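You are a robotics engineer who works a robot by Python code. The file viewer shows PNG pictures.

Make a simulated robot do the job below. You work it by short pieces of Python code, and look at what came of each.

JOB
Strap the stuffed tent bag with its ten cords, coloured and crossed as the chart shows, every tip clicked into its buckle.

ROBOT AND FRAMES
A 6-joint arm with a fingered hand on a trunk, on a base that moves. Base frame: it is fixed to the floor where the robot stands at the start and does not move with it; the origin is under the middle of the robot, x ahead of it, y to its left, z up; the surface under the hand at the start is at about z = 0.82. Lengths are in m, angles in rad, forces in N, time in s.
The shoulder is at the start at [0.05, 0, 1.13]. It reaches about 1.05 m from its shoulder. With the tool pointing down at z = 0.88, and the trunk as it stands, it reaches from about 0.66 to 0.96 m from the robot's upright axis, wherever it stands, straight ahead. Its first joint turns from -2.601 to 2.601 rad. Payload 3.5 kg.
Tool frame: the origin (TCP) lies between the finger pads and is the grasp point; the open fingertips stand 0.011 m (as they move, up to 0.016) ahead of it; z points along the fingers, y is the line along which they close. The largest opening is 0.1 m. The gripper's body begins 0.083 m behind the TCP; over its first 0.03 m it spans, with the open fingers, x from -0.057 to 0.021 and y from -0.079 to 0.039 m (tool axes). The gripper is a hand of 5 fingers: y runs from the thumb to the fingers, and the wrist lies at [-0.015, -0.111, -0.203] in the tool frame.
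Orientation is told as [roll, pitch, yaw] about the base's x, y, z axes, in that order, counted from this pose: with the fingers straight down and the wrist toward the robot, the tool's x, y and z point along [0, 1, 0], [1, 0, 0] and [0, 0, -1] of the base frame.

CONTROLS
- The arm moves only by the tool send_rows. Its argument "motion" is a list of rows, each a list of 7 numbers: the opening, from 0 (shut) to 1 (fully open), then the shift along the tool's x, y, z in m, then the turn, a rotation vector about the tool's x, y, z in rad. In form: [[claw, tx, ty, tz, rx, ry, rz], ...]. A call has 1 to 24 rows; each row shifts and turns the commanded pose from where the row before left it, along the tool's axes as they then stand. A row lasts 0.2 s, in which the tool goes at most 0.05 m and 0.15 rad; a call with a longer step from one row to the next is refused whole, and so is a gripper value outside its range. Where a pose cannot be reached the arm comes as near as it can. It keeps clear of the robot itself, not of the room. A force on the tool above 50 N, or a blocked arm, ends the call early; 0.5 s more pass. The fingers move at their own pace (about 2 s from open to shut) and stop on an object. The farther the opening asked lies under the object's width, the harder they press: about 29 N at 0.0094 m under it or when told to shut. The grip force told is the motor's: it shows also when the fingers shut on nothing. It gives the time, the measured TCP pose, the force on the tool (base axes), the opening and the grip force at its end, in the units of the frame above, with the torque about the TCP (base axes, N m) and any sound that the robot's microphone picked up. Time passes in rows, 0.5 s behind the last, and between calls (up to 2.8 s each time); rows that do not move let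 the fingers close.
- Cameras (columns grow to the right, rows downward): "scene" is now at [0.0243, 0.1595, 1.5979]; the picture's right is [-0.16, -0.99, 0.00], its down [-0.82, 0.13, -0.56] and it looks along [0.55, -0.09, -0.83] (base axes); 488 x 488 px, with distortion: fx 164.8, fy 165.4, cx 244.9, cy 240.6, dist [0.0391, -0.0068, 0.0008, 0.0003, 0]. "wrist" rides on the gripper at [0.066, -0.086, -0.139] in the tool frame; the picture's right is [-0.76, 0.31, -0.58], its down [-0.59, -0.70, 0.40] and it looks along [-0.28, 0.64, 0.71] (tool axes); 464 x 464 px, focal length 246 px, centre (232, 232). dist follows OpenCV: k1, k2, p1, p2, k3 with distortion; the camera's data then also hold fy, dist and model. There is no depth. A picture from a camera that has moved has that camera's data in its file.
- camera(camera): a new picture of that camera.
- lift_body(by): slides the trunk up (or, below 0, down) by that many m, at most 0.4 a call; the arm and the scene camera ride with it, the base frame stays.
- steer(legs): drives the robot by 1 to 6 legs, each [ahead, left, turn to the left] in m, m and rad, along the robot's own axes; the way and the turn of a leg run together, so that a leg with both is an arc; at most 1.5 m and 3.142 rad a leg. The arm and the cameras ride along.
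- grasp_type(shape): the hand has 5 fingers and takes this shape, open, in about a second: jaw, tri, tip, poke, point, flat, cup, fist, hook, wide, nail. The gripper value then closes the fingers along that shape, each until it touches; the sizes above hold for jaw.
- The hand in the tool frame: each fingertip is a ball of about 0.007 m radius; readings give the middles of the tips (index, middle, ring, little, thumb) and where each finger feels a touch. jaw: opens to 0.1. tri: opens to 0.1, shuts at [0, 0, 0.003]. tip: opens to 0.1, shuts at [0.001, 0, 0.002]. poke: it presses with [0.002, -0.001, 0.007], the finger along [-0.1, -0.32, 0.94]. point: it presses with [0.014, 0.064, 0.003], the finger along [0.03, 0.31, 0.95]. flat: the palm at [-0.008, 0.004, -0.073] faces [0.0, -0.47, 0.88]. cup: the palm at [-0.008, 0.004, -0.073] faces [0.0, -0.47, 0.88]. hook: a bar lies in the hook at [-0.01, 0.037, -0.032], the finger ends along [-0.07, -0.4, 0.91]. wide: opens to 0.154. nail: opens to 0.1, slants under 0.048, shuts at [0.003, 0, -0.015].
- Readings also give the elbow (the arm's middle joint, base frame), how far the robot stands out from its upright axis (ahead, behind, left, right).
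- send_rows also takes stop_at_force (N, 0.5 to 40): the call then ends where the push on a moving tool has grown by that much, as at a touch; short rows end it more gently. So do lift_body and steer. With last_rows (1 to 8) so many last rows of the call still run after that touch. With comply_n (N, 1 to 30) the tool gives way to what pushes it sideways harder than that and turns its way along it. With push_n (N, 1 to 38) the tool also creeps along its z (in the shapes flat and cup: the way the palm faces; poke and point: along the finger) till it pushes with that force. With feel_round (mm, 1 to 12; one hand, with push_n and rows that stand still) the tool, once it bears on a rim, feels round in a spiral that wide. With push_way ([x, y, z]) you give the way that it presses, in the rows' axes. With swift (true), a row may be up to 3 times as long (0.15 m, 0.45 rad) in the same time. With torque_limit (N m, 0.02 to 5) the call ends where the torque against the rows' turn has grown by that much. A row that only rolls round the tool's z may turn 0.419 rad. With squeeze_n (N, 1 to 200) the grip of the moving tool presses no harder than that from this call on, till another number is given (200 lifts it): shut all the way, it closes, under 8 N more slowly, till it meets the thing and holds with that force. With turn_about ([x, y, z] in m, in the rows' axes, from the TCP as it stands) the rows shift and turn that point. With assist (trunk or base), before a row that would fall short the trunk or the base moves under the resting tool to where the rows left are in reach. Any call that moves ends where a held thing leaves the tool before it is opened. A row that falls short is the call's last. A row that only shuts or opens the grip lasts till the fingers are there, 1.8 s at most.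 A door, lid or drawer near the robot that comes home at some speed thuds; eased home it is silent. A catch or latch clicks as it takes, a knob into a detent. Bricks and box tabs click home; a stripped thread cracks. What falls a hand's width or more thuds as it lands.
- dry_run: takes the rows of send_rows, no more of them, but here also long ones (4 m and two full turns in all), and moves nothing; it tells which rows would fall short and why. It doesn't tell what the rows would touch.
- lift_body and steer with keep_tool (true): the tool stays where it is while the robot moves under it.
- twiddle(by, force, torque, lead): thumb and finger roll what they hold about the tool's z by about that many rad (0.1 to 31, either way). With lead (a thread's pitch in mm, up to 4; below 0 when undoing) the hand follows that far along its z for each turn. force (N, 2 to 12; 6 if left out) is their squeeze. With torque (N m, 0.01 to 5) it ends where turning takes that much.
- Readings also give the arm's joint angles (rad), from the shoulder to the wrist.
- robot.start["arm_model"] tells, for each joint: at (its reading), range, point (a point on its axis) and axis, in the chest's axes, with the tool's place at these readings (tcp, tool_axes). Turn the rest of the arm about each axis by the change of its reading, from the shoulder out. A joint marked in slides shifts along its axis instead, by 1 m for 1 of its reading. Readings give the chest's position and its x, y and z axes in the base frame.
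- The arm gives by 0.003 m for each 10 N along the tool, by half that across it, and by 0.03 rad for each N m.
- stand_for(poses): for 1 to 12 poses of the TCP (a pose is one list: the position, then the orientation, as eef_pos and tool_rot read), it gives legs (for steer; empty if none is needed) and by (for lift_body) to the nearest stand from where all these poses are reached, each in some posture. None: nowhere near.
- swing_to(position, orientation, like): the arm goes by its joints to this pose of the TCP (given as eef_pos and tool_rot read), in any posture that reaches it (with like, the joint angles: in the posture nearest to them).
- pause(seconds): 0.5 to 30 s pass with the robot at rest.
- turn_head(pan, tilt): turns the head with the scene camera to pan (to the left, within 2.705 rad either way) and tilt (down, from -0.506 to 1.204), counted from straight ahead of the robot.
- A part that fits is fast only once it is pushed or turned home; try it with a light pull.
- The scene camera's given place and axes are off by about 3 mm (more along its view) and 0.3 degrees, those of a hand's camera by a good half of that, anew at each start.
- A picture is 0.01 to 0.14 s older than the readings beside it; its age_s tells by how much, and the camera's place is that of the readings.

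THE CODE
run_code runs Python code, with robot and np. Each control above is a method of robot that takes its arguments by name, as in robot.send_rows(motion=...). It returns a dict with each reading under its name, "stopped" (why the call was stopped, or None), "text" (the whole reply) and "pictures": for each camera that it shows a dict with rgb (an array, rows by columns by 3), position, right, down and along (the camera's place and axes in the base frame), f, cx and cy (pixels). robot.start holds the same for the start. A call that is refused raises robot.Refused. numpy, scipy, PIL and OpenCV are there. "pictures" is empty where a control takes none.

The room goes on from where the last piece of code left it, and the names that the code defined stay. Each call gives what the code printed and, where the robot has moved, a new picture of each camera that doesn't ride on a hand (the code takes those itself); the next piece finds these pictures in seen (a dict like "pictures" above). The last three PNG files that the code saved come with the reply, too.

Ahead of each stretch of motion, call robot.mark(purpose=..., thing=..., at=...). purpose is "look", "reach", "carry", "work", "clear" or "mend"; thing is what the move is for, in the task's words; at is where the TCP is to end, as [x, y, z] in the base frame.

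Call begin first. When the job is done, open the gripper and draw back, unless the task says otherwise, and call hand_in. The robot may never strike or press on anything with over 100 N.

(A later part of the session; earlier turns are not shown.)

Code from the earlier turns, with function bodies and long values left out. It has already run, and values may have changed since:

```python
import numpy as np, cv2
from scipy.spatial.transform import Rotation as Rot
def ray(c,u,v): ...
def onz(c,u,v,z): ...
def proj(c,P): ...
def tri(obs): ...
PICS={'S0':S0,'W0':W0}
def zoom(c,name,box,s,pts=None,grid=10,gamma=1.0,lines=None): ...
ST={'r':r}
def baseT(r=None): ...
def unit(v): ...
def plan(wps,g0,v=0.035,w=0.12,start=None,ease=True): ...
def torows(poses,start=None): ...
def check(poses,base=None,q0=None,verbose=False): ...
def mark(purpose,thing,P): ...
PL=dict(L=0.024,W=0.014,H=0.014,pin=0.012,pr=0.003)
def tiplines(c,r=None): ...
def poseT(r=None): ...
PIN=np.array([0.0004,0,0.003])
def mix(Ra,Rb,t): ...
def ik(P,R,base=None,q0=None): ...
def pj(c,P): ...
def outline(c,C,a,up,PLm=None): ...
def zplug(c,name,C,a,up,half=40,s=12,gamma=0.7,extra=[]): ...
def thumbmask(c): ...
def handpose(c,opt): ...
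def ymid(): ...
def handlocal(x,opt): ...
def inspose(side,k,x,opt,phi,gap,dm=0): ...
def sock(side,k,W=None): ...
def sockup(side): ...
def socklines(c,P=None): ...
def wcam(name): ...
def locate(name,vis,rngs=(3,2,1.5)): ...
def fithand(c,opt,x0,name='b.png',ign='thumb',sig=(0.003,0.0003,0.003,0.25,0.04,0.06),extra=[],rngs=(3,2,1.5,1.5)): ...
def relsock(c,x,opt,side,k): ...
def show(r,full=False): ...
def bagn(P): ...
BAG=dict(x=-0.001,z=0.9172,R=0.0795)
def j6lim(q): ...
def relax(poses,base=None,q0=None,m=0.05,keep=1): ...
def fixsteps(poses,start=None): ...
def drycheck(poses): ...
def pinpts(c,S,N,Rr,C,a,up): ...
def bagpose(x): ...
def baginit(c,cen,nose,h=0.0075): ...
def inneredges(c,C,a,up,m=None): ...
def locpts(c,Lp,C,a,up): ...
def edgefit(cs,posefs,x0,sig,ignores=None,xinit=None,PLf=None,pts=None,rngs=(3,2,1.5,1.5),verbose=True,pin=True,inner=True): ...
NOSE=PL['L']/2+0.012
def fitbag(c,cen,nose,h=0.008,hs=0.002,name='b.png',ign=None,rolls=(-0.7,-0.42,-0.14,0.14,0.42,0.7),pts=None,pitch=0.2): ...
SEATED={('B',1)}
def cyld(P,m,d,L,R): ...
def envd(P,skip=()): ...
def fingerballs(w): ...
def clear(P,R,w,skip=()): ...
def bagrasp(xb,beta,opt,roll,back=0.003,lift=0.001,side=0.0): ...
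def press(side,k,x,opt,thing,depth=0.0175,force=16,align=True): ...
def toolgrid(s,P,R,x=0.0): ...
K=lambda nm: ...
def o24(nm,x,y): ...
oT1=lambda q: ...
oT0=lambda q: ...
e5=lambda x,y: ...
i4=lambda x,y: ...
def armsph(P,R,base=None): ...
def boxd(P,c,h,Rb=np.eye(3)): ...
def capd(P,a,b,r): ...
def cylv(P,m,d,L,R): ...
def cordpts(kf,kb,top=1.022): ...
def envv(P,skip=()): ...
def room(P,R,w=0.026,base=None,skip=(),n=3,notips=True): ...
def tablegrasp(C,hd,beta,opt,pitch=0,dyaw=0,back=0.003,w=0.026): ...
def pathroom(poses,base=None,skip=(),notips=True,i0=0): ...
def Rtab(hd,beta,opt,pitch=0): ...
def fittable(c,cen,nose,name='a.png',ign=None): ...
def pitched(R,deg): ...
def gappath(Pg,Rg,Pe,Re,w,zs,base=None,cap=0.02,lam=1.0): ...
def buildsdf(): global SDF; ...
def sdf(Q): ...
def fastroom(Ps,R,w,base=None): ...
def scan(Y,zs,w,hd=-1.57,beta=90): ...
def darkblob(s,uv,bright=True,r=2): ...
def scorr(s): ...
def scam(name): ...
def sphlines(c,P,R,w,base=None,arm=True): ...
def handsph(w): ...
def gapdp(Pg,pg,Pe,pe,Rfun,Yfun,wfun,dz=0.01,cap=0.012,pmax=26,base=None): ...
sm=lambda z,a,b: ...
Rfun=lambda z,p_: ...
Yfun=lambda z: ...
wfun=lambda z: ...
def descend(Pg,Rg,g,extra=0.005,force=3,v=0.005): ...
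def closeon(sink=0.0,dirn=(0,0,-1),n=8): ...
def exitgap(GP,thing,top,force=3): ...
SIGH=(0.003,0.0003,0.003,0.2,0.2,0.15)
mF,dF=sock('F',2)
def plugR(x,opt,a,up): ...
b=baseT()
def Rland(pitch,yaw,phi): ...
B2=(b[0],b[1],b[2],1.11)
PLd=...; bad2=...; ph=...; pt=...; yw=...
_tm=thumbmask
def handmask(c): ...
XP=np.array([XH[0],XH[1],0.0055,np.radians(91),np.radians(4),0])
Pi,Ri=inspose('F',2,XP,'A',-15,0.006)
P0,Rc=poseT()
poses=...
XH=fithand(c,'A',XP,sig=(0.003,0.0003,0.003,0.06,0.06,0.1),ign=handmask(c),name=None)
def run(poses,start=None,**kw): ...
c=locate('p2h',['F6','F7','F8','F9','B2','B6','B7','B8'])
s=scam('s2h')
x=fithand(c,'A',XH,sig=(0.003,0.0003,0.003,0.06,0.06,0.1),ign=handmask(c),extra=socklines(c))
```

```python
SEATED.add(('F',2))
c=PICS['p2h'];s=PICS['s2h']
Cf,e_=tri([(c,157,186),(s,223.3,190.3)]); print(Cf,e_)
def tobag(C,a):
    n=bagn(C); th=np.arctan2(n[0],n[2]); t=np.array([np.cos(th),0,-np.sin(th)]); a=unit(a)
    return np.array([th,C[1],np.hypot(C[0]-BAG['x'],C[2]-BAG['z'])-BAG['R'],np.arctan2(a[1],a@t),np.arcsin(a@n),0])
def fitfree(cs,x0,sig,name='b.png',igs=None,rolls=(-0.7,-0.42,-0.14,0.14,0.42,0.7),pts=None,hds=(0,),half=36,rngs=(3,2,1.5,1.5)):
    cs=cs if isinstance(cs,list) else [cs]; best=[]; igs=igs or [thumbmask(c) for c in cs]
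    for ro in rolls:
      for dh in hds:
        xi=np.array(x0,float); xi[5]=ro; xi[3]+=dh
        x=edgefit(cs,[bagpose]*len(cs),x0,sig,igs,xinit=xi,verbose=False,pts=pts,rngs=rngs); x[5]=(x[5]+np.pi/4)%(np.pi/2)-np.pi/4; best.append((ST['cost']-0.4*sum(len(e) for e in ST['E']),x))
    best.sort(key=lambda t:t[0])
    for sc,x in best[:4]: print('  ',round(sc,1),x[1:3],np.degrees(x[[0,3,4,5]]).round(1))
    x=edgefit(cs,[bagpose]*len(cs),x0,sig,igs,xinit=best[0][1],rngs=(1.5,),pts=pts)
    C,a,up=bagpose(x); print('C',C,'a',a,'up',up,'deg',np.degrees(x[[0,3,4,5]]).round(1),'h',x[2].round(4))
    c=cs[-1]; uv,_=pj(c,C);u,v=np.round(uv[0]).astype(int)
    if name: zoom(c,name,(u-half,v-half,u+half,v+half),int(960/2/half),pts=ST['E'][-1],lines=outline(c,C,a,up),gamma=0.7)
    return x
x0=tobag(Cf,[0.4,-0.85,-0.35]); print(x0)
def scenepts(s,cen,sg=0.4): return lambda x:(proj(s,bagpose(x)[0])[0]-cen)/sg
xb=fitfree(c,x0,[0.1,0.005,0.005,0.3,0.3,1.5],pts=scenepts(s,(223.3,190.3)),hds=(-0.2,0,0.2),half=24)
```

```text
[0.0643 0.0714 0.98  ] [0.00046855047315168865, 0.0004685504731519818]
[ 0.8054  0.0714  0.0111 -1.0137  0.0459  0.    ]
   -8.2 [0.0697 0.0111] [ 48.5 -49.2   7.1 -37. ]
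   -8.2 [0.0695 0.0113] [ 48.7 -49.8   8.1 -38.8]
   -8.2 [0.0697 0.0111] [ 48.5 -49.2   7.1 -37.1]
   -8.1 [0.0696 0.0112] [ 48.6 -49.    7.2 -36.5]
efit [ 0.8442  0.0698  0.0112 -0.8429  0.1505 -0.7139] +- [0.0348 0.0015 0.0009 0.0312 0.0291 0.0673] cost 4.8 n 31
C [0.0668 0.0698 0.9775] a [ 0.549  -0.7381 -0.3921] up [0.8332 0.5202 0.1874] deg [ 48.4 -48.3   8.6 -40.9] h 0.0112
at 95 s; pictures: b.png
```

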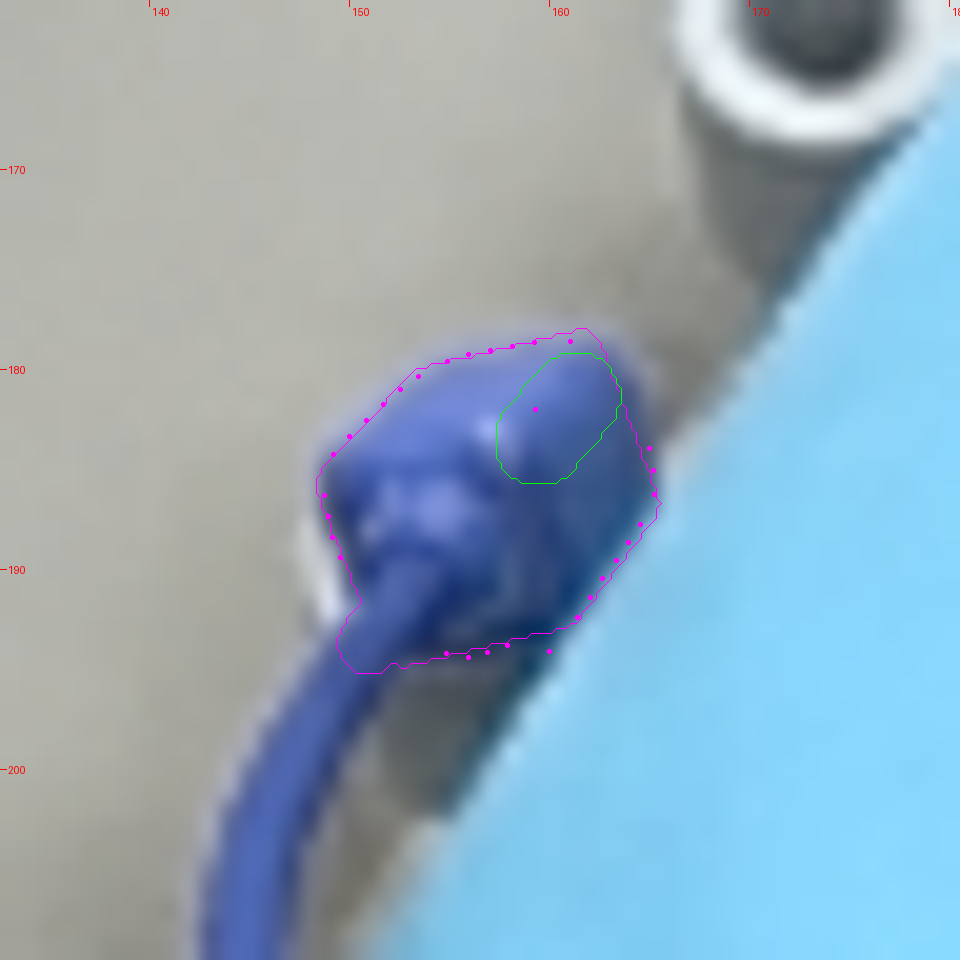

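```python
def searchgrasp(xb,opt,betas,w=0.025,rolls=(-30,-20,-10,0,10,20,30),backs=(0.002,0.004,0.006),lifts=(0.0,0.002),sides=(-0.003,0,0.003),dyaws=(0,),top=6,skip=(),base=None):
    res=[]
    for beta in betas:
      for dy in dyaws:
        for roll in rolls:
          mis=abs((np.degrees(xb[5])-roll+45)%90-45)
          for back in backs:
            for lift in lifts:
              for side in sides:
                x=np.array(xb); P,R=bagrasp(x,beta,opt,roll,back,lift,side)
                if dy:
                    C,a,_=bagpose(x); Q=Rot.from_rotvec(bagn(C)*np.radians(dy)).as_matrix(); pc=P+R@PIN; R=Q@R; P=pc-R@PIN
                n1,q1,r1=handsph(w); en,D=envv(P+q1@R.T,skip); D=D-r1; i,j=np.unravel_index(D.argmin(),D.shape); cl=D[i,j]
                sc=min(cl,0.002)*1000-0.05*mis-0.25*abs(back-0.003)*1000-0.3*lift*1000-0.1*abs(side)*1000-0.03*abs(dy)
                res.append((round(sc,2),beta,dy,roll,round(mis),back,lift,side,round(float(cl),4),n1[j],en[i],P,R))
    res.sort(key=lambda t:-t[0]); out=[]
    for r_ in res[:60]:
        q,ok=ik(r_[-2],r_[-1],base)
        if ok: out.append(r_); print(r_[:-2],q.round(2))
        if len(out)>=top: break
    return out
G=searchgrasp(xb,'A',(36,))
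for phi in(0,10,20):
    Pb,Rb=inspose('B',3,[-0.001,0.002,0.006,np.radians(38),0,0],'A',phi,0.005); print(phi,ik(Pb,Rb),room(Pb,Rb,0.008))
```

```text
(np.float64(-2.6), 36, 0, 10, 39, 0.006, 0.002, 0, 0.0007, 'thumb', 'bag') [-0.31  1.71  0.    0.2  -0.22 -1.29 -0.76]
(np.float64(-2.74), 36, 0, 10, 39, 0.002, 0.002, 0.003, 0.0004, 'index2', 'B3') [-0.31  1.7   0.    0.2  -0.22 -1.28 -0.76]
(np.float64(-2.95), 36, 0, 10, 39, 0.004, 0.002, 0, -0.0001, 'index', 'B4') [-0.31  1.7   0.    0.2  -0.22 -1.28 -0.76]
(np.float64(-3.04), 36, 0, 0, 41, 0.006, 0.0, -0.003, 0.0001, 'index', 'B4') [-0.32  1.71  0.    0.23 -0.24 -1.42 -0.86]
(np.float64(-3.47), 36, 0, 10, 39, 0.004, 0.0, 0, -0.0013, 'thumb', 'bag') [-0.31  1.7   0.    0.2  -0.22 -1.28 -0.76]
(np.float64(-3.55), 36, 0, 10, 39, 0.004, 0.002, 0.003, -0.0004, 'index2', 'B3') [-0.31  1.7   0.    0.2  -0.22 -1.28 -0.76]
0 (array([-0.1248,  1.6975,  0.    ,  0.271 , -2.4935,  1.6377,  1.7901]), True) [(0.011, 'thumb', 'bag'), (0.011, 'index', 'bag'), (0.021, 'thumb2', 'bag')]
10 (array([-0.0973,  1.6842,  0.    ,  0.2492, -2.4082,  1.5372,  1.8719]), True) [(0.008, 'thumb', 'bag'), (0.013, 'index', 'bag'), (0.018, 'thumb2', 'bag')]
20 (array([-0.0744,  1.6675,  0.    ,  0.2253, -2.3292,  1.4274,  1.9472]), True) [(0.006, 'thumb', 'bag'), (0.014, 'thumb2', 'bag'), (0.014, 'index', 'bag')]
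at 95 s; pictures: none, as the robot has not moved
```

```python
Pt,Rt=G[0][-2:]; print(Pt,Rt)
Ppre=Pt-Rt[:,2]*0.025+[0,0,0.02]
P0,Rc=poseT(); b=baseT(); B3=(b[0],b[1],b[2],1.21)
st=(P0+[0,0,0.10],Rc)
wps=[([-0.01,0.125,1.085],mix(Rc,Rt,0.55),0.3),(Ppre+[-0.01,0.01,0.025],mix(Rc,Rt,0.95),0.3),(Ppre,Rt,0.3)]
poses=plan(wps,0.28,v=0.03,w=0.135,start=st); Q,bad=check(poses,base=B3); pathroom(poses,base=B3)
if not bad:
    mark('clear','blue cord',st[0])
    show(robot.send_rows(motion=[[0.28,0,0,0,0,0,0]])); ST['g']=0.28
    show(robot.lift_body(by=0.10))
    poses=fixsteps(relax(plan(wps,0.28,v=0.03,w=0.135)))
    if drycheck(poses):
        mark('reach','blue cord, free tip',Ppre); run(poses)
        c=wcam('q2a'); zoom(c,'a.png',(0,0,464,464),2.4,grid=20,gamma=0.8,lines=socklines(c))
        zplug(c,'b.png',*bagpose(xb),extra=socklines(c))
```

```text
[0.0647 0.0758 0.984 ] [[-0.789   0.6052  0.1054]
 [ 0.4381  0.6746 -0.594 ]
 [-0.4306 -0.4226 -0.7975]]
rows 23 bad [] slide 0.004 0.197 J6 -1.21 -0.9 J5 -0.96 -0.21 J7 -0.72 2.66
room [((0.029, 'index', 'B3'), 22), ((0.041, 'index', 'bag'), 21), ((0.051, 'index', 'bag'), 20)]
  >> mean force: [0.61, 0.2, 0.51]
t 97.6 P [-0.077   0.1585  0.9848] z [ 0.81  0.26 -0.52] y [ 0.18 -0.96 -0.2 ] F(T) [ 0.3 -0.1 -0.5] w 0.0274 gf 0.0 q [-0.66, 1.56, 0.0, 0.02, -0.96, -1.2, 2.73]
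t 99.4 P [-0.0763  0.1587  1.0849] z [ 0.81  0.26 -0.52] y [ 0.18 -0.96 -0.2 ] F(T) [ 0.5 -0.3  0.5] w 0.0274 gf 0.1 q [-0.66, 1.56, 0.0, 0.02, -0.96, -1.21, 2.72]
rows 23 bad [] slide 0.004 0.197 J6 -1.21 -0.9 J5 -0.95 -0.21 J7 -0.72 2.65
every row is in reach
t 104.8 P [0.0594 0.0898 1.0229] z [ 0.1 -0.6 -0.8] y [ 0.6   0.67 -0.43] F(T) [ 0.6 -0.2 -0.1] w 0.0276 gf 0.2 q [-0.33, 1.62, 0.0, 0.2, -0.23, -1.21, -0.72]
q2a camTCP [0.0602 0.092  1.023 ] minus reading [0.0009 0.0021 0.0001] [ 0.0017 -0.0015  0.0007]
at 105 s; pictures: scene, a.png, b.png
```

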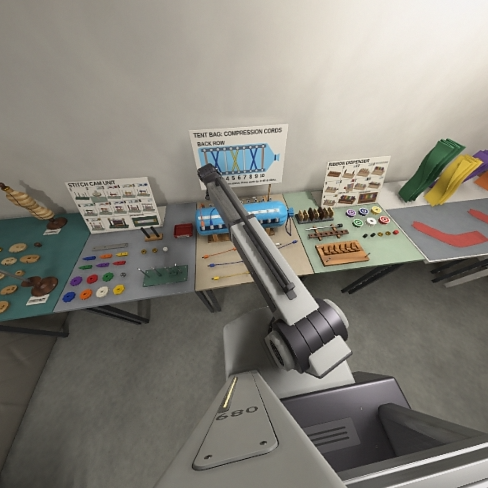

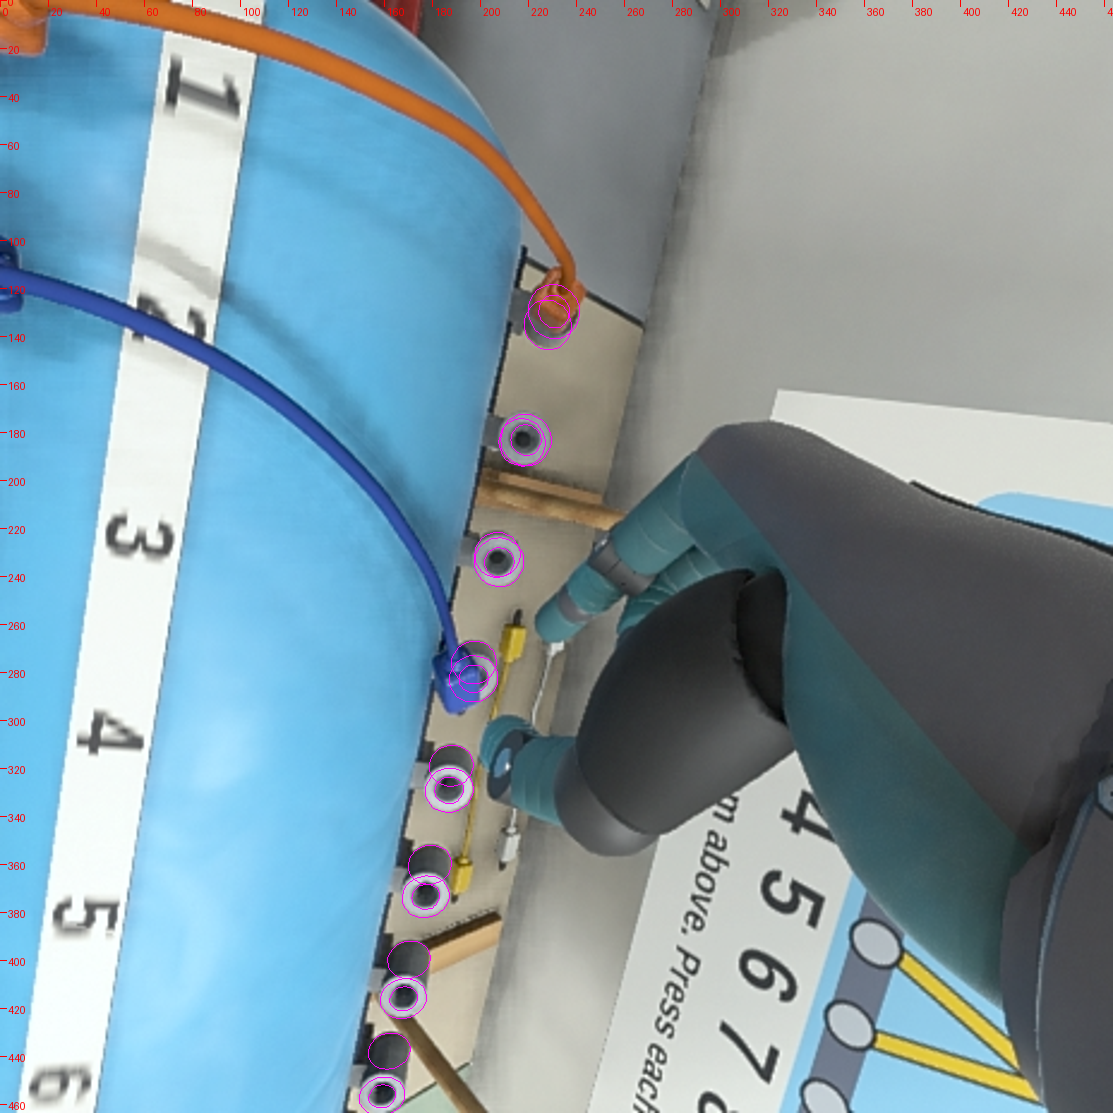

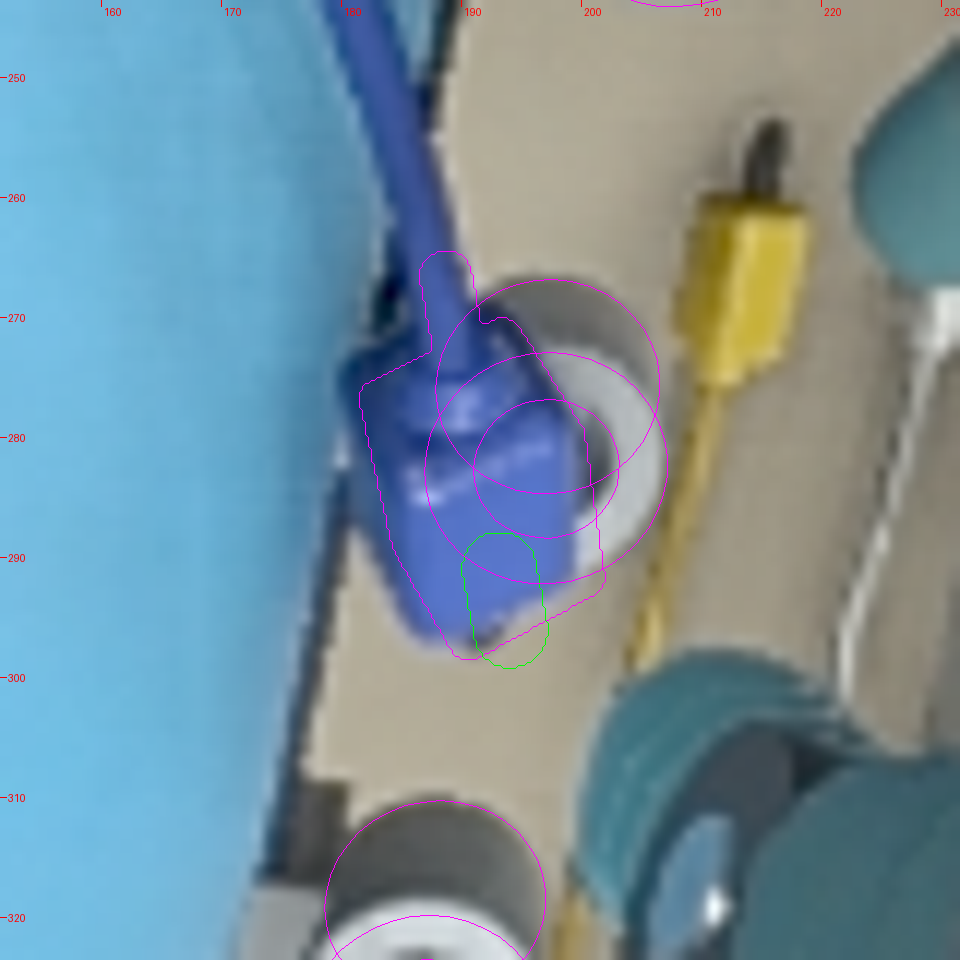

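```python
c=locate('q2a',['B2','B3','B5','B6','B7'])
xb=fitfree([PICS['p2h'],c],xb,[0.1,0.005,0.005,0.3,0.3,1.5],rolls=(xb[5],xb[5]+0.2,xb[5]-0.2),hds=(-0.1,0,0.1),half=24)
G=searchgrasp(xb,'A',(36,),backs=(0.003,0.005,0.007),dyaws=(-15,0,15),rolls=(-20,-10,0,10,20,30))
```

```text
locate [ 0.0004 -0.0004  0.0004 -0.0001 -0.0005 -0.0009] n 265 med 0.22
   -19.9 [0.071  0.0103] [ 46.7 -48.7   4.5 -38. ]
   -19.9 [0.071  0.0103] [ 46.7 -48.7   4.5 -38. ]
   -19.9 [0.071  0.0103] [ 46.7 -48.7   4.5 -38. ]
   -19.9 [0.071  0.0103] [ 46.7 -48.7   4.5 -38. ]
efit [ 0.8151  0.071   0.0103 -0.8493  0.0783 -0.6628] +- [0.005  0.0002 0.0001 0.0132 0.011  0.0206] cost 12.5 n 81
C [0.0643 0.071  0.9788] a [ 0.5085 -0.7485 -0.4257] up [0.8609 0.4527 0.2323] deg [ 46.7 -48.7   4.5 -38. ] h 0.0103
(np.float64(-0.95), 36, 15, 0, 38, 0.003, 0.002, 0, 0.003, 'thumb', 'bag') [-0.24  1.58  0.    0.21  0.04 -1.23 -1.05]
(np.float64(-1.25), 36, 15, 0, 38, 0.003, 0.002, -0.003, 0.0032, 'index', 'bag') [-0.24  1.58  0.    0.21  0.04 -1.24 -1.05]
(np.float64(-1.25), 36, 15, 0, 38, 0.003, 0.002, 0.003, 0.0026, 'index2', 'B3') [-0.25  1.57  0.    0.21  0.04 -1.23 -1.05]
(np.float64(-1.35), 36, 15, 0, 38, 0.003, 0.0, 0, 0.001, 'thumb', 'bag') [-0.24  1.57  0.    0.21  0.04 -1.23 -1.05]
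(np.float64(-1.43), 36, 15, 0, 38, 0.003, 0.0, -0.003, 0.0012, 'index', 'bag') [-0.24  1.58  0.    0.2   0.04 -1.23 -1.05]
(np.float64(-1.45), 36, 15, 0, 38, 0.005, 0.002, 0, 0.003, 'thumb', 'bag') [-0.25  1.58  0.    0.21  0.04 -1.24 -1.04]
at 105 s; pictures: b.png
```

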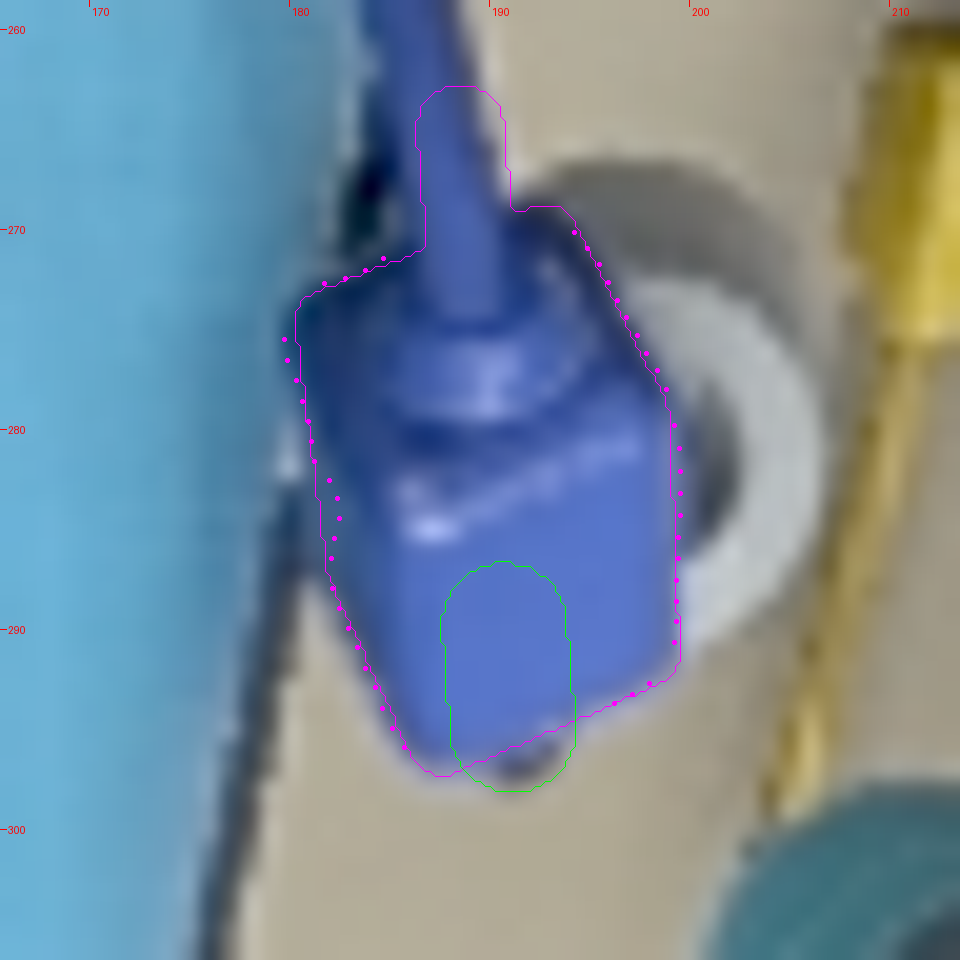

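```python
G=searchgrasp(xb,'A',(36,),backs=(0.004,),lifts=(0.001,),sides=(-0.001,0.001),dyaws=(8,),rolls=(-5,0),top=4)
Pt,Rt=G[0][-2:]
def approach(Pt,Rt,g,thing,dirn=None,force=3,d=0.02):
    dirn=unit(-Rt[:,2]+bagn(Pt)) if dirn is None else dirn
    poses=plan([(Pt+dirn*d,Rt,g+0.01),(Pt,Rt,g)],ST['g'],v=0.005,w=0.05,ease=False)
    print([room(P,R,g_/10,n=1,notips=False)[0] for P,R,g_ in poses[-5:]])
    if not drycheck(poses): return None
    mark('reach',thing,Pt); r=run(poses,stop_at_force=force); print(r['fingertips']); return r
r=approach(Pt,Rt,0.26,'blue cord, free tip')
c=wcam('q2b'); c=locate('q2b',['B2','B6','B7']); print('to target',Rt.T@(Pt-c['tool'][0])); print('plug in tool',c['tool'][1].T@(bagpose(xb)[0]-c['tool'][0]))
zplug(c,'a.png',*bagpose(xb),extra=socklines(c)+tiplines(c))
```

```text
(np.float64(-0.79), 36, 8, 0, 38, 0.004, 0.001, -0.001, 0.0024, 'index', 'bag') [-0.28  1.57  0.    0.21 -0.08 -1.26 -0.92]
(np.float64(-1.63), 36, 8, 0, 38, 0.004, 0.001, 0.001, 0.0012, 'index2', 'B3') [-0.28  1.57  0.    0.21 -0.08 -1.26 -0.92]
(np.float64(-1.71), 36, 8, -5, 33, 0.004, 0.001, -0.001, 0.0008, 'index', 'bag') [-0.29  1.58  0.    0.23 -0.1  -1.33 -0.97]
(np.float64(-2.49), 36, 8, -5, 33, 0.004, 0.001, 0.001, 0.0, 'index2', 'B3') [-0.29  1.57  0.    0.23 -0.1  -1.32 -0.96]
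[(0.011, 'index', 'B3'), (0.01, 'index2', 'B3'), (0.007, 'index2', 'B3'), (0.004, 'index2', 'B3'), (0.002, 'index', 'bag')]
rows 10 bad [] slide 0.202 0.222 J6 -1.28 -1.22 J5 -0.21 -0.08 J7 -0.92 -0.76
every row is in reach
t 107.2 P [0.0642 0.0751 0.984 ] z [ 0.06 -0.56 -0.83] y [ 0.45  0.75 -0.48] F(T) [ 1.1 -0.6  0.4] w 0.0241 gf 0.1 q [-0.27, 1.57, 0.0, 0.22, -0.09, -1.26, -0.92]
[[-0.0003, 0.0197, 0.0042], [-0.009, -0.0117, -0.0337], [-0.0241, -0.0153, -0.0414], [-0.0324, -0.0161, -0.0488], [0.0, -0.0208, 0.0031]]
q2b camTCP [0.0641 0.0754 0.9845] minus reading [-0.0002  0.0003  0.0005] [ 0.0016 -0.0003  0.0019]
locate [ 0.0004 -0.0004  0.0001  0.     -0.0002 -0.0008] n 154 med 0.21
to target [ 0.0017 -0.0006  0.0001]
plug in tool [ 0.0005 -0.0002  0.007 ]
at 107 s; pictures: scene, a.png
```

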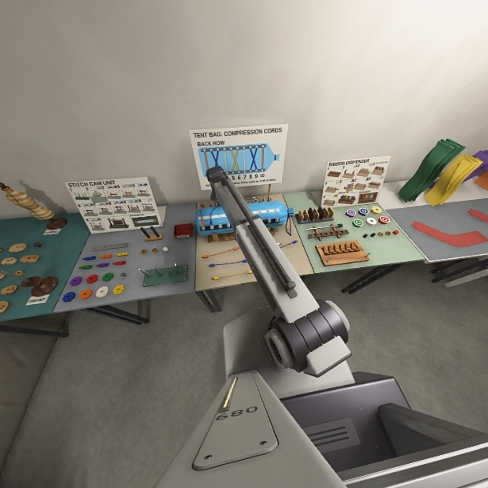

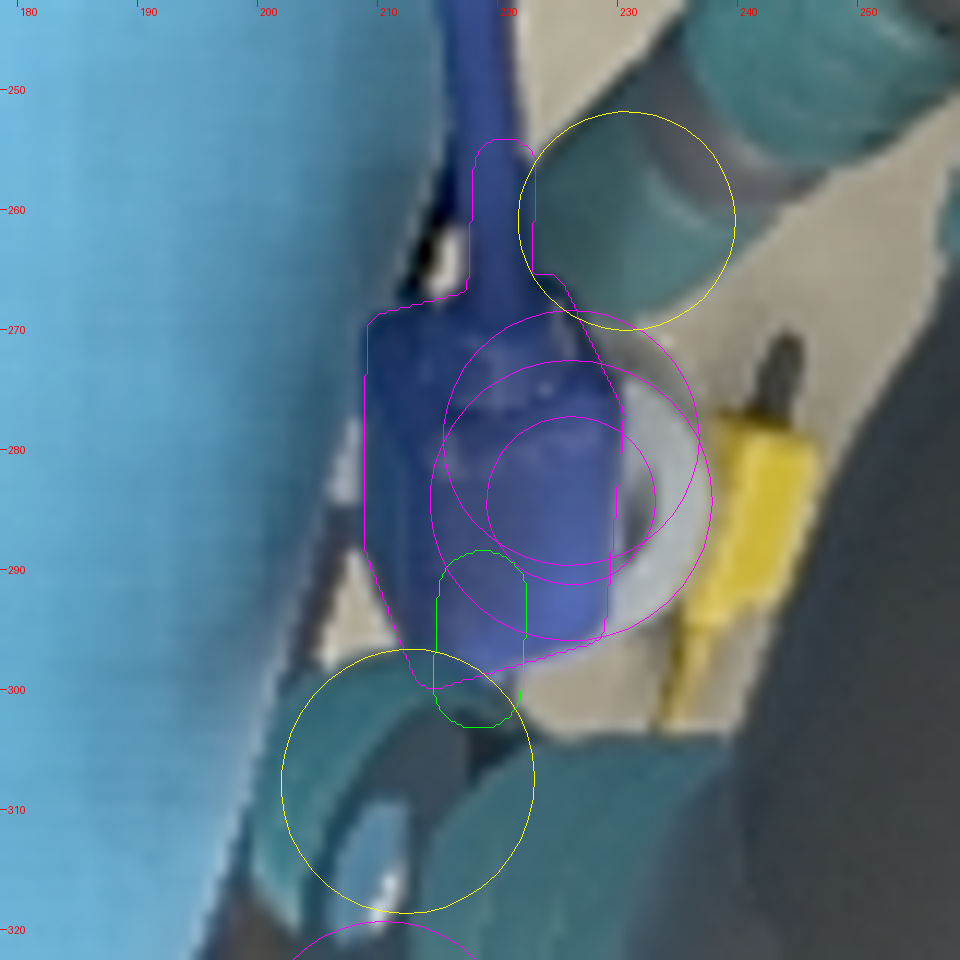

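```python
closeon(0.0012,dirn=poseT()[1][:,0])
c=wcam('q2c')
XH=fithand(c,'A',[-0.0005,0.002,0.007,np.radians(40),0,0],sig=SIGH,ign=handmask(c),extra=socklines(c))
```

```text
>> mean force: [0.68, -0.86, 0.78]
  >> touch: [[0.0002, 0.0082, 0.0019], -, -, -, [0.0009, -0.0057, 0.0035]]
t 109.8 P [0.0631 0.0733 0.9851] z [ 0.06 -0.56 -0.83] y [ 0.45  0.75 -0.48] F(T) [ 0.3 -0.9  0.6] w 0.0057 gf 13.3 q [-0.27, 1.57, 0.0, 0.22, -0.09, -1.26, -0.92]
[[0.0016, 0.0102, 0.0017], [-0.0081, -0.0148, -0.0491], [-0.023, -0.0202, -0.0538], [-0.0323, -0.0168, -0.0617], [0.0008, -0.0116, 0.0032]]
q2c camTCP [0.0631 0.0754 0.9847] minus reading [-0.      0.002  -0.0004] [ 0.0009 -0.0001  0.0004]
efit [ 0.001   0.0013  0.0037  0.9309 -0.0663 -0.1621] +- [0.0003 0.0003 0.0005 0.0184 0.0372 0.0367] cost 7.2 n 30
angles [53.3344 -3.7972 -9.2848] nose(tool) [-0.0179 -0.0002  0.0176]
at 110 s; pictures: scene, b.png
```

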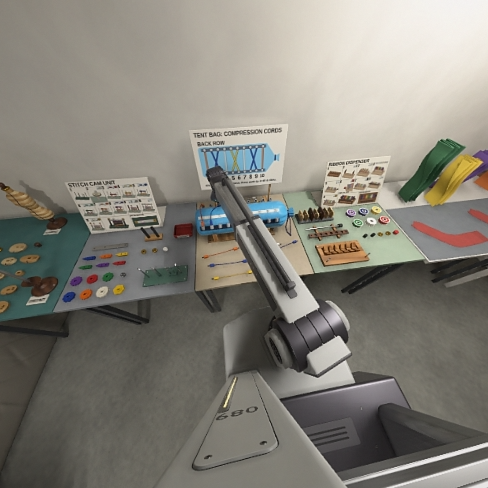

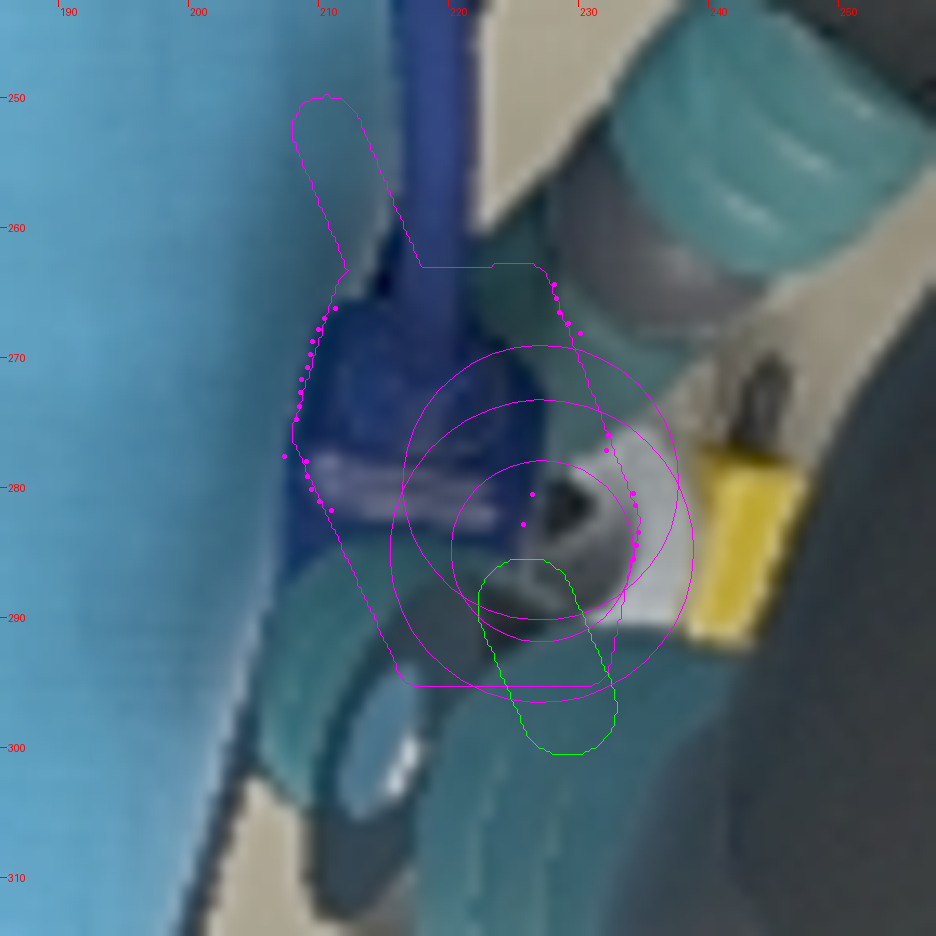

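```python
def fithand2(c,opt,rear,betas,name='b.png',sig=(0.004,0.0003,0.004,0.3,0.12,0.12),extra=[],yaws=(0,),rs=1.5):
    """rear: pixel of the middle of the tip's rear face"""
    f=handpose(c,opt); P,R=c['tool']; ym=ymid(); o,d=ray(c,*rear); ol=R.T@(o-P); dl=R.T@d; Pr=ol+dl*(ym-ol[1])/dl[1]; ig=handmask(c); best=[]
    def pts(x):
        C,a,up=f(x); return (pj(c,C-a*PL['L']/2)[0][0]-rear)/rs
    for b_ in betas:
      for yw in yaws:
        x0=np.array([0,ym,0,np.radians(b_),np.radians(yw),0]); a=handlocal(x0,opt)[1]; x0[:3]=Pr+a*PL['L']/2; xi=x0.copy(); x0[1]=ym; x0[4]=0
        x=edgefit(c,f,x0,sig,ig,xinit=xi,verbose=False,pts=pts,rngs=(2,1.5,1.5)); best.append((ST['cost']-0.4*len(ST['E'][0]),x,x0))
    best.sort(key=lambda t:t[0])
    for sc,x,_ in best[:3]: print('  ',round(sc,1),x[:3],np.degrees(x[3:]).round(1))
    x=edgefit(c,f,best[0][2],sig,ig,xinit=best[0][1],pts=pts,rngs=(1.5,)); C,a,up=handlocal(x,opt); print('angles',np.degrees(x[3:]),'nose(tool)',C+a*NOSE)
    uv,_=pj(c,f(x)[0]);u,v=np.round(uv[0]).astype(int)
    if name: zoom(c,name,(u-30,v-30,u+30,v+30),16,pts=ST['E'][0],lines=outline(c,*f(x))+extra,gamma=0.6)
    return x
XH=fithand2(c,'A',(218.3,274.5),(26,32,38))
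```

```text
3.3 [0.0013 0.0013 0.0113] [26.  0.  0.]
   4.3 [-0.0008  0.0013  0.01  ] [38.  0.  0.]
   5.2 [0.0002 0.0013 0.0107] [32.  0. -0.]
efit [0.0013 0.0013 0.0113 0.4538 0.     0.    ] +- [0.0006 0.0003 0.0012 0.0361 0.1013 0.0396] cost 12.1 n 22
angles [26.  0.  0.] nose(tool) [-0.009   0.0013  0.0324]
at 110 s; pictures: b.png
```

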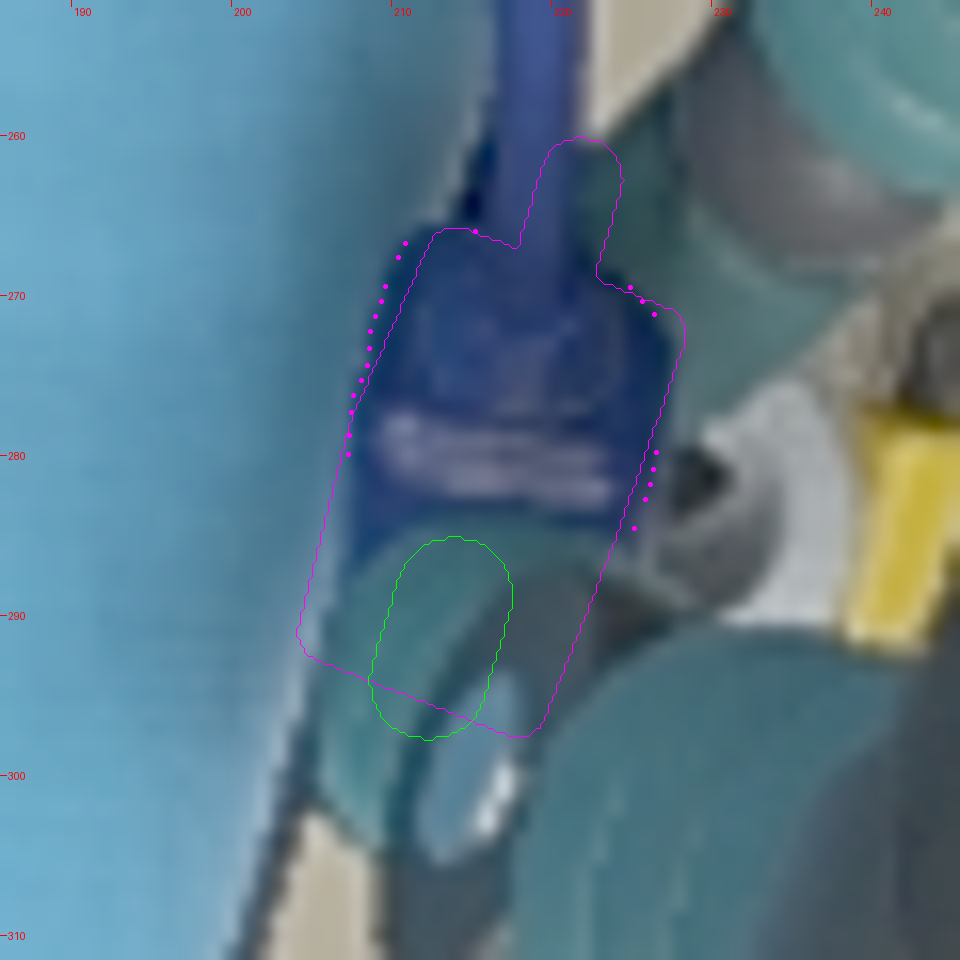

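```python
import scipy.optimize as so
def least_squares(f,x0,**kw):
    x0=np.array(x0,float); s=so.least_squares(lambda d:f(x0+d),np.zeros(len(x0)),**kw); s.x=x0+s.x; return s
XH=fithand2(c,'A',(218.0,274.0),(26,32,38),yaws=(-5,5))
```

```text
-4.9 [0.0013 0.0012 0.0099] [32.6  3.3 -7.3]
   -4.5 [0.0011 0.0012 0.0101] [33.   2.2 -7.5]
   -4.5 [0.0011 0.0013 0.01  ] [32.9  2.5 -7.4]
efit [ 0.0011  0.0012  0.0101  0.5769  0.0389 -0.1316] +- [0.0007 0.0003 0.0012 0.0318 0.0974 0.0322] cost 3.8 n 21
angles [33.0551  2.2298 -7.5386] nose(tool) [-0.0117  0.0022  0.0298]
at 110 s; pictures: b.png
```

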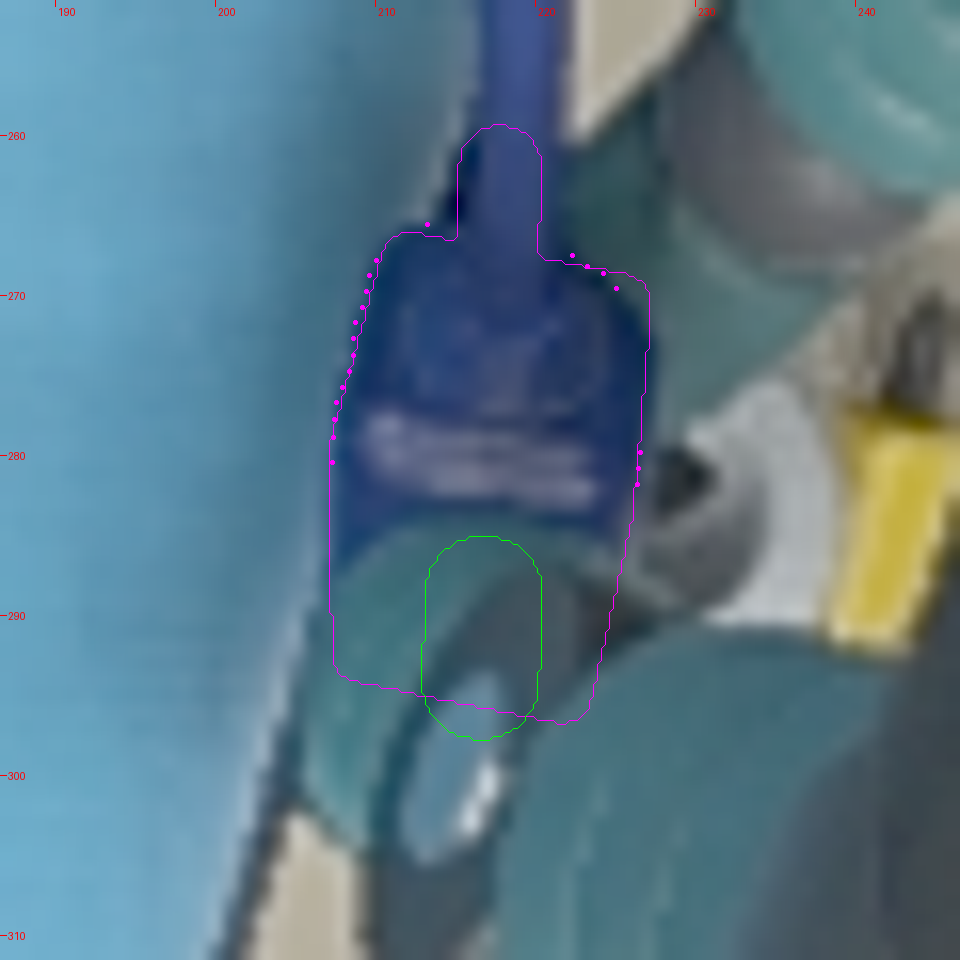

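```python
def plugroom(P,R,x,opt,skip=()):
    C,a,up=handlocal(x,opt); pts=np.array([C-a*0.006,C+a*0.005,C+a*0.015,C+a*(NOSE-0.003)]); en,D=envv(P+pts@R.T,skip); D=D-np.array([0.007,0.007,0.003,0.003])
    i,j=np.unravel_index(D.argmin(),D.shape); return round(float(D[i,j]),4),en[i]
def transfer(side,k,x,opt,phi,thing,gap=0.006,hop=0.012,go_=True):
    m,d=sock(side,k); n=sockup(side); Pi,Ri=inspose(side,k,x,opt,phi,gap); P0,Rc=poseT(); C,a,up=handlocal(x,opt); nl=C+a*NOSE
    N0=P0+Rc@nl; N1=Pi+Ri@nl; aw=Rc@a; dep=(N0-m)@d
    Na=N0-aw*0.006-d*max(0.006,dep+0.004)+n*0.005; Nb=(Na+N1)/2; Nb=Nb-d*max(0,(Nb-m)@d+hop)+n*0.004
    Ra,Rb=mix(Rc,Ri,0.12),mix(Rc,Ri,0.7)
    wps=[(Na-Ra@nl,Ra,0),(Nb-Rb@nl,Rb,0),(Pi-d*0.005,Ri,0),(Pi,Ri,0)]
    poses=fixsteps(relax(plan(wps,0,v=0.012,w=0.09)))
    print([plugroom(P,R,x,opt) for P,R,g in poses]); pathroom(poses,notips=False)
    if drycheck(poses) and go_:
        mark('carry',thing,Pi); return run(poses)
r=transfer('B',3,XH,'A',8,'blue cord, free tip')
if r:
    c=wcam('q2d'); zoom(c,'a.png',(0,0,464,464),2.4,grid=20,gamma=0.8,lines=socklines(c))
    zoom(c,'b.png',(190,245,250,305),16,gamma=0.6); print(r['fingertips'])
```

```text
[(-0.0007, 'B4'), (0.0068, 'bag'), (0.0093, 'bag'), (0.0109, 'B4'), (0.0117, 'B4'), (0.0123, 'B4'), (0.0147, 'B4'), (0.0143, 'bag'), (0.0117, 'B3'), (0.011, 'B3'), (0.006, 'B3')]
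room [((0.005, 'index', 'bag'), 0), ((0.01, 'index', 'bag'), 1), ((0.011, 'thumb', 'bag'), 10)]
rows 11 bad [] slide 0.202 0.216 J6 -1.31 -1.26 J5 -0.06 0.73 J7 -1.33 -0.93
every row is in reach
  >> touch: [[0.0027, 0.0095, 0.0029], -, -, -, [0.0019, -0.0036, 0.0034]]
t 112.5 P [0.059  0.1095 1.0061] z [ 0.04  0.12 -0.99] y [0.24 0.96 0.13] F(T) [-1.  -0.3 -0.4] w 0.0062 gf 12.7 q [-0.09, 1.55, 0.0, 0.22, 0.74, -1.31, -1.33]
q2d camTCP [0.0602 0.1106 1.0051] minus reading [ 0.0012  0.0011 -0.001 ] [-0.      0.0023 -0.0039]
[[0.0031, 0.0103, 0.0038], [-0.0081, -0.0148, -0.0491], [-0.023, -0.0202, -0.0538], [-0.0323, -0.0168, -0.0617], [0.0013, -0.0087, 0.0017]]
at 112 s; pictures: scene, a.png, b.png
```

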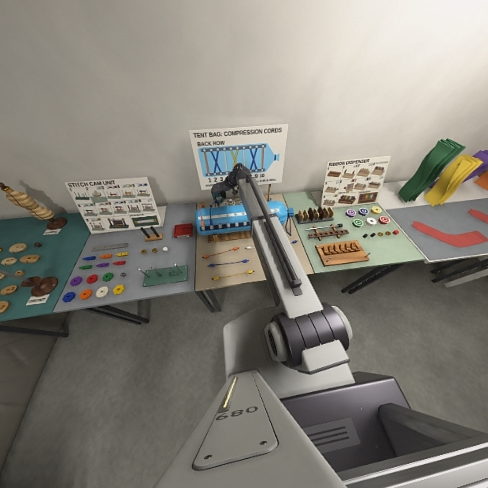

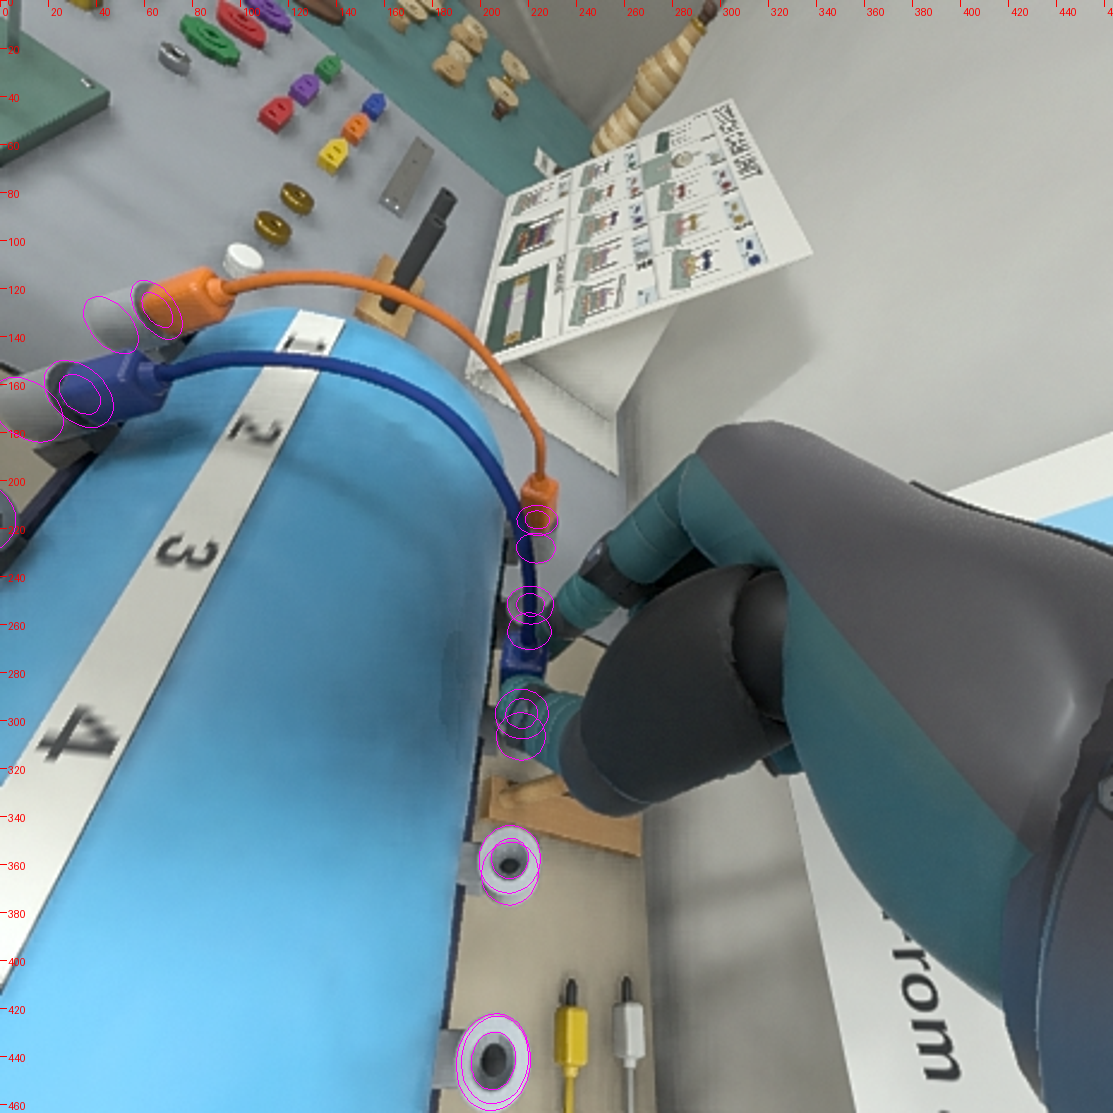

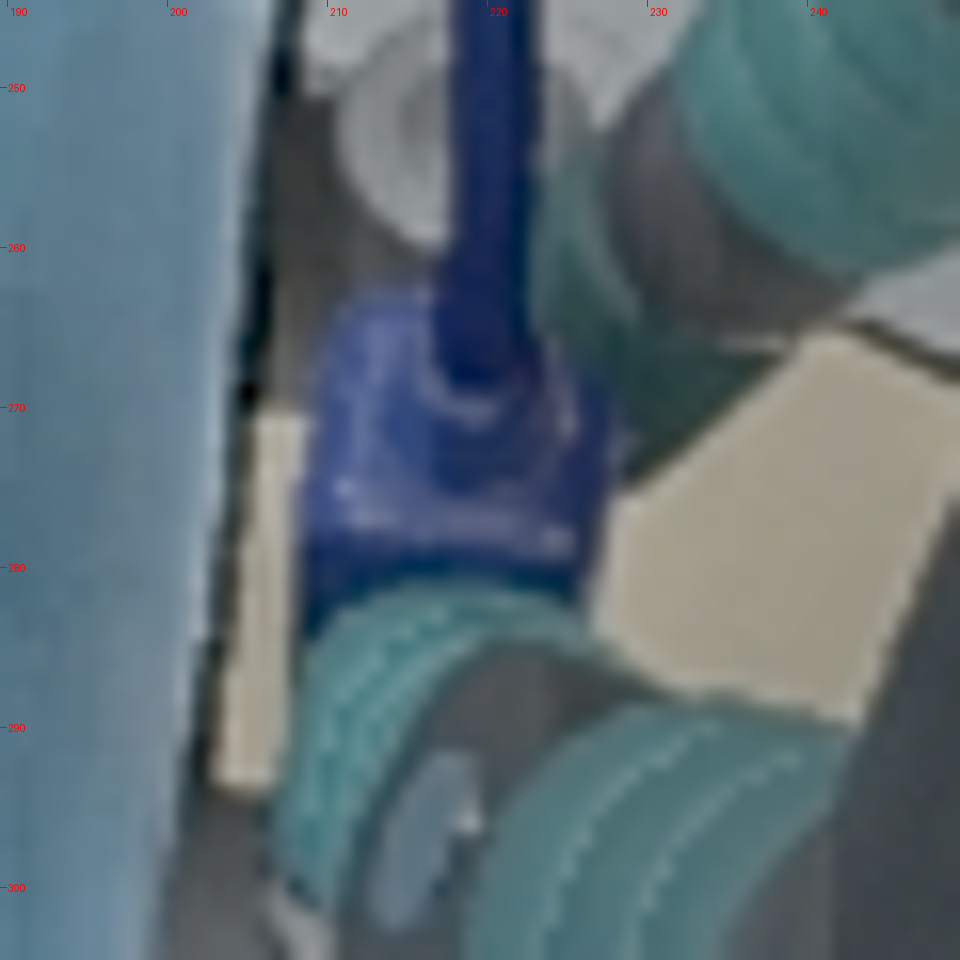

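```python
c=locate('q2d',['B4','B5'])
XH=fithand2(c,'A',(218.6,271.8),(29,33,37),yaws=(-3,3),sig=(0.004,0.0003,0.004,0.3,0.06,0.12),extra=socklines(c)); relsock(c,XH,'A','B',3)
f=np.array(ST['r']['fingertips']); l=unit(f[0]-f[4]); C,a,up=handlocal(XH,'A'); print('finger line',l,'a.l',a@l)
```

```text
locate [ 0.0001  0.0002  0.0002  0.0001 -0.      0.0002] n 109 med 0.23
   -3.9 [0.0011 0.0029 0.0103] [34.1  1.4 -6.1]
   -3.9 [0.001  0.0029 0.0103] [34.1  1.5 -6.6]
   -3.9 [0.0011 0.0029 0.0103] [34.2  1.7 -6.9]
efit [ 0.001   0.0029  0.0103  0.5957  0.0267 -0.1157] +- [0.0005 0.0003 0.0007 0.032  0.0567 0.0334] cost 5.8 n 24
angles [34.1289  1.5313 -6.6294] nose(tool) [-0.0121  0.0035  0.0298]
nose: depth -0.0055 radial 0.0005 lateral(Y) 0.0003; axis err radial 0.7 lateral -0.7 deg
finger line [0.0937 0.9896 0.1094] a.l 0.06452548895367727
at 112 s; pictures: b.png
```

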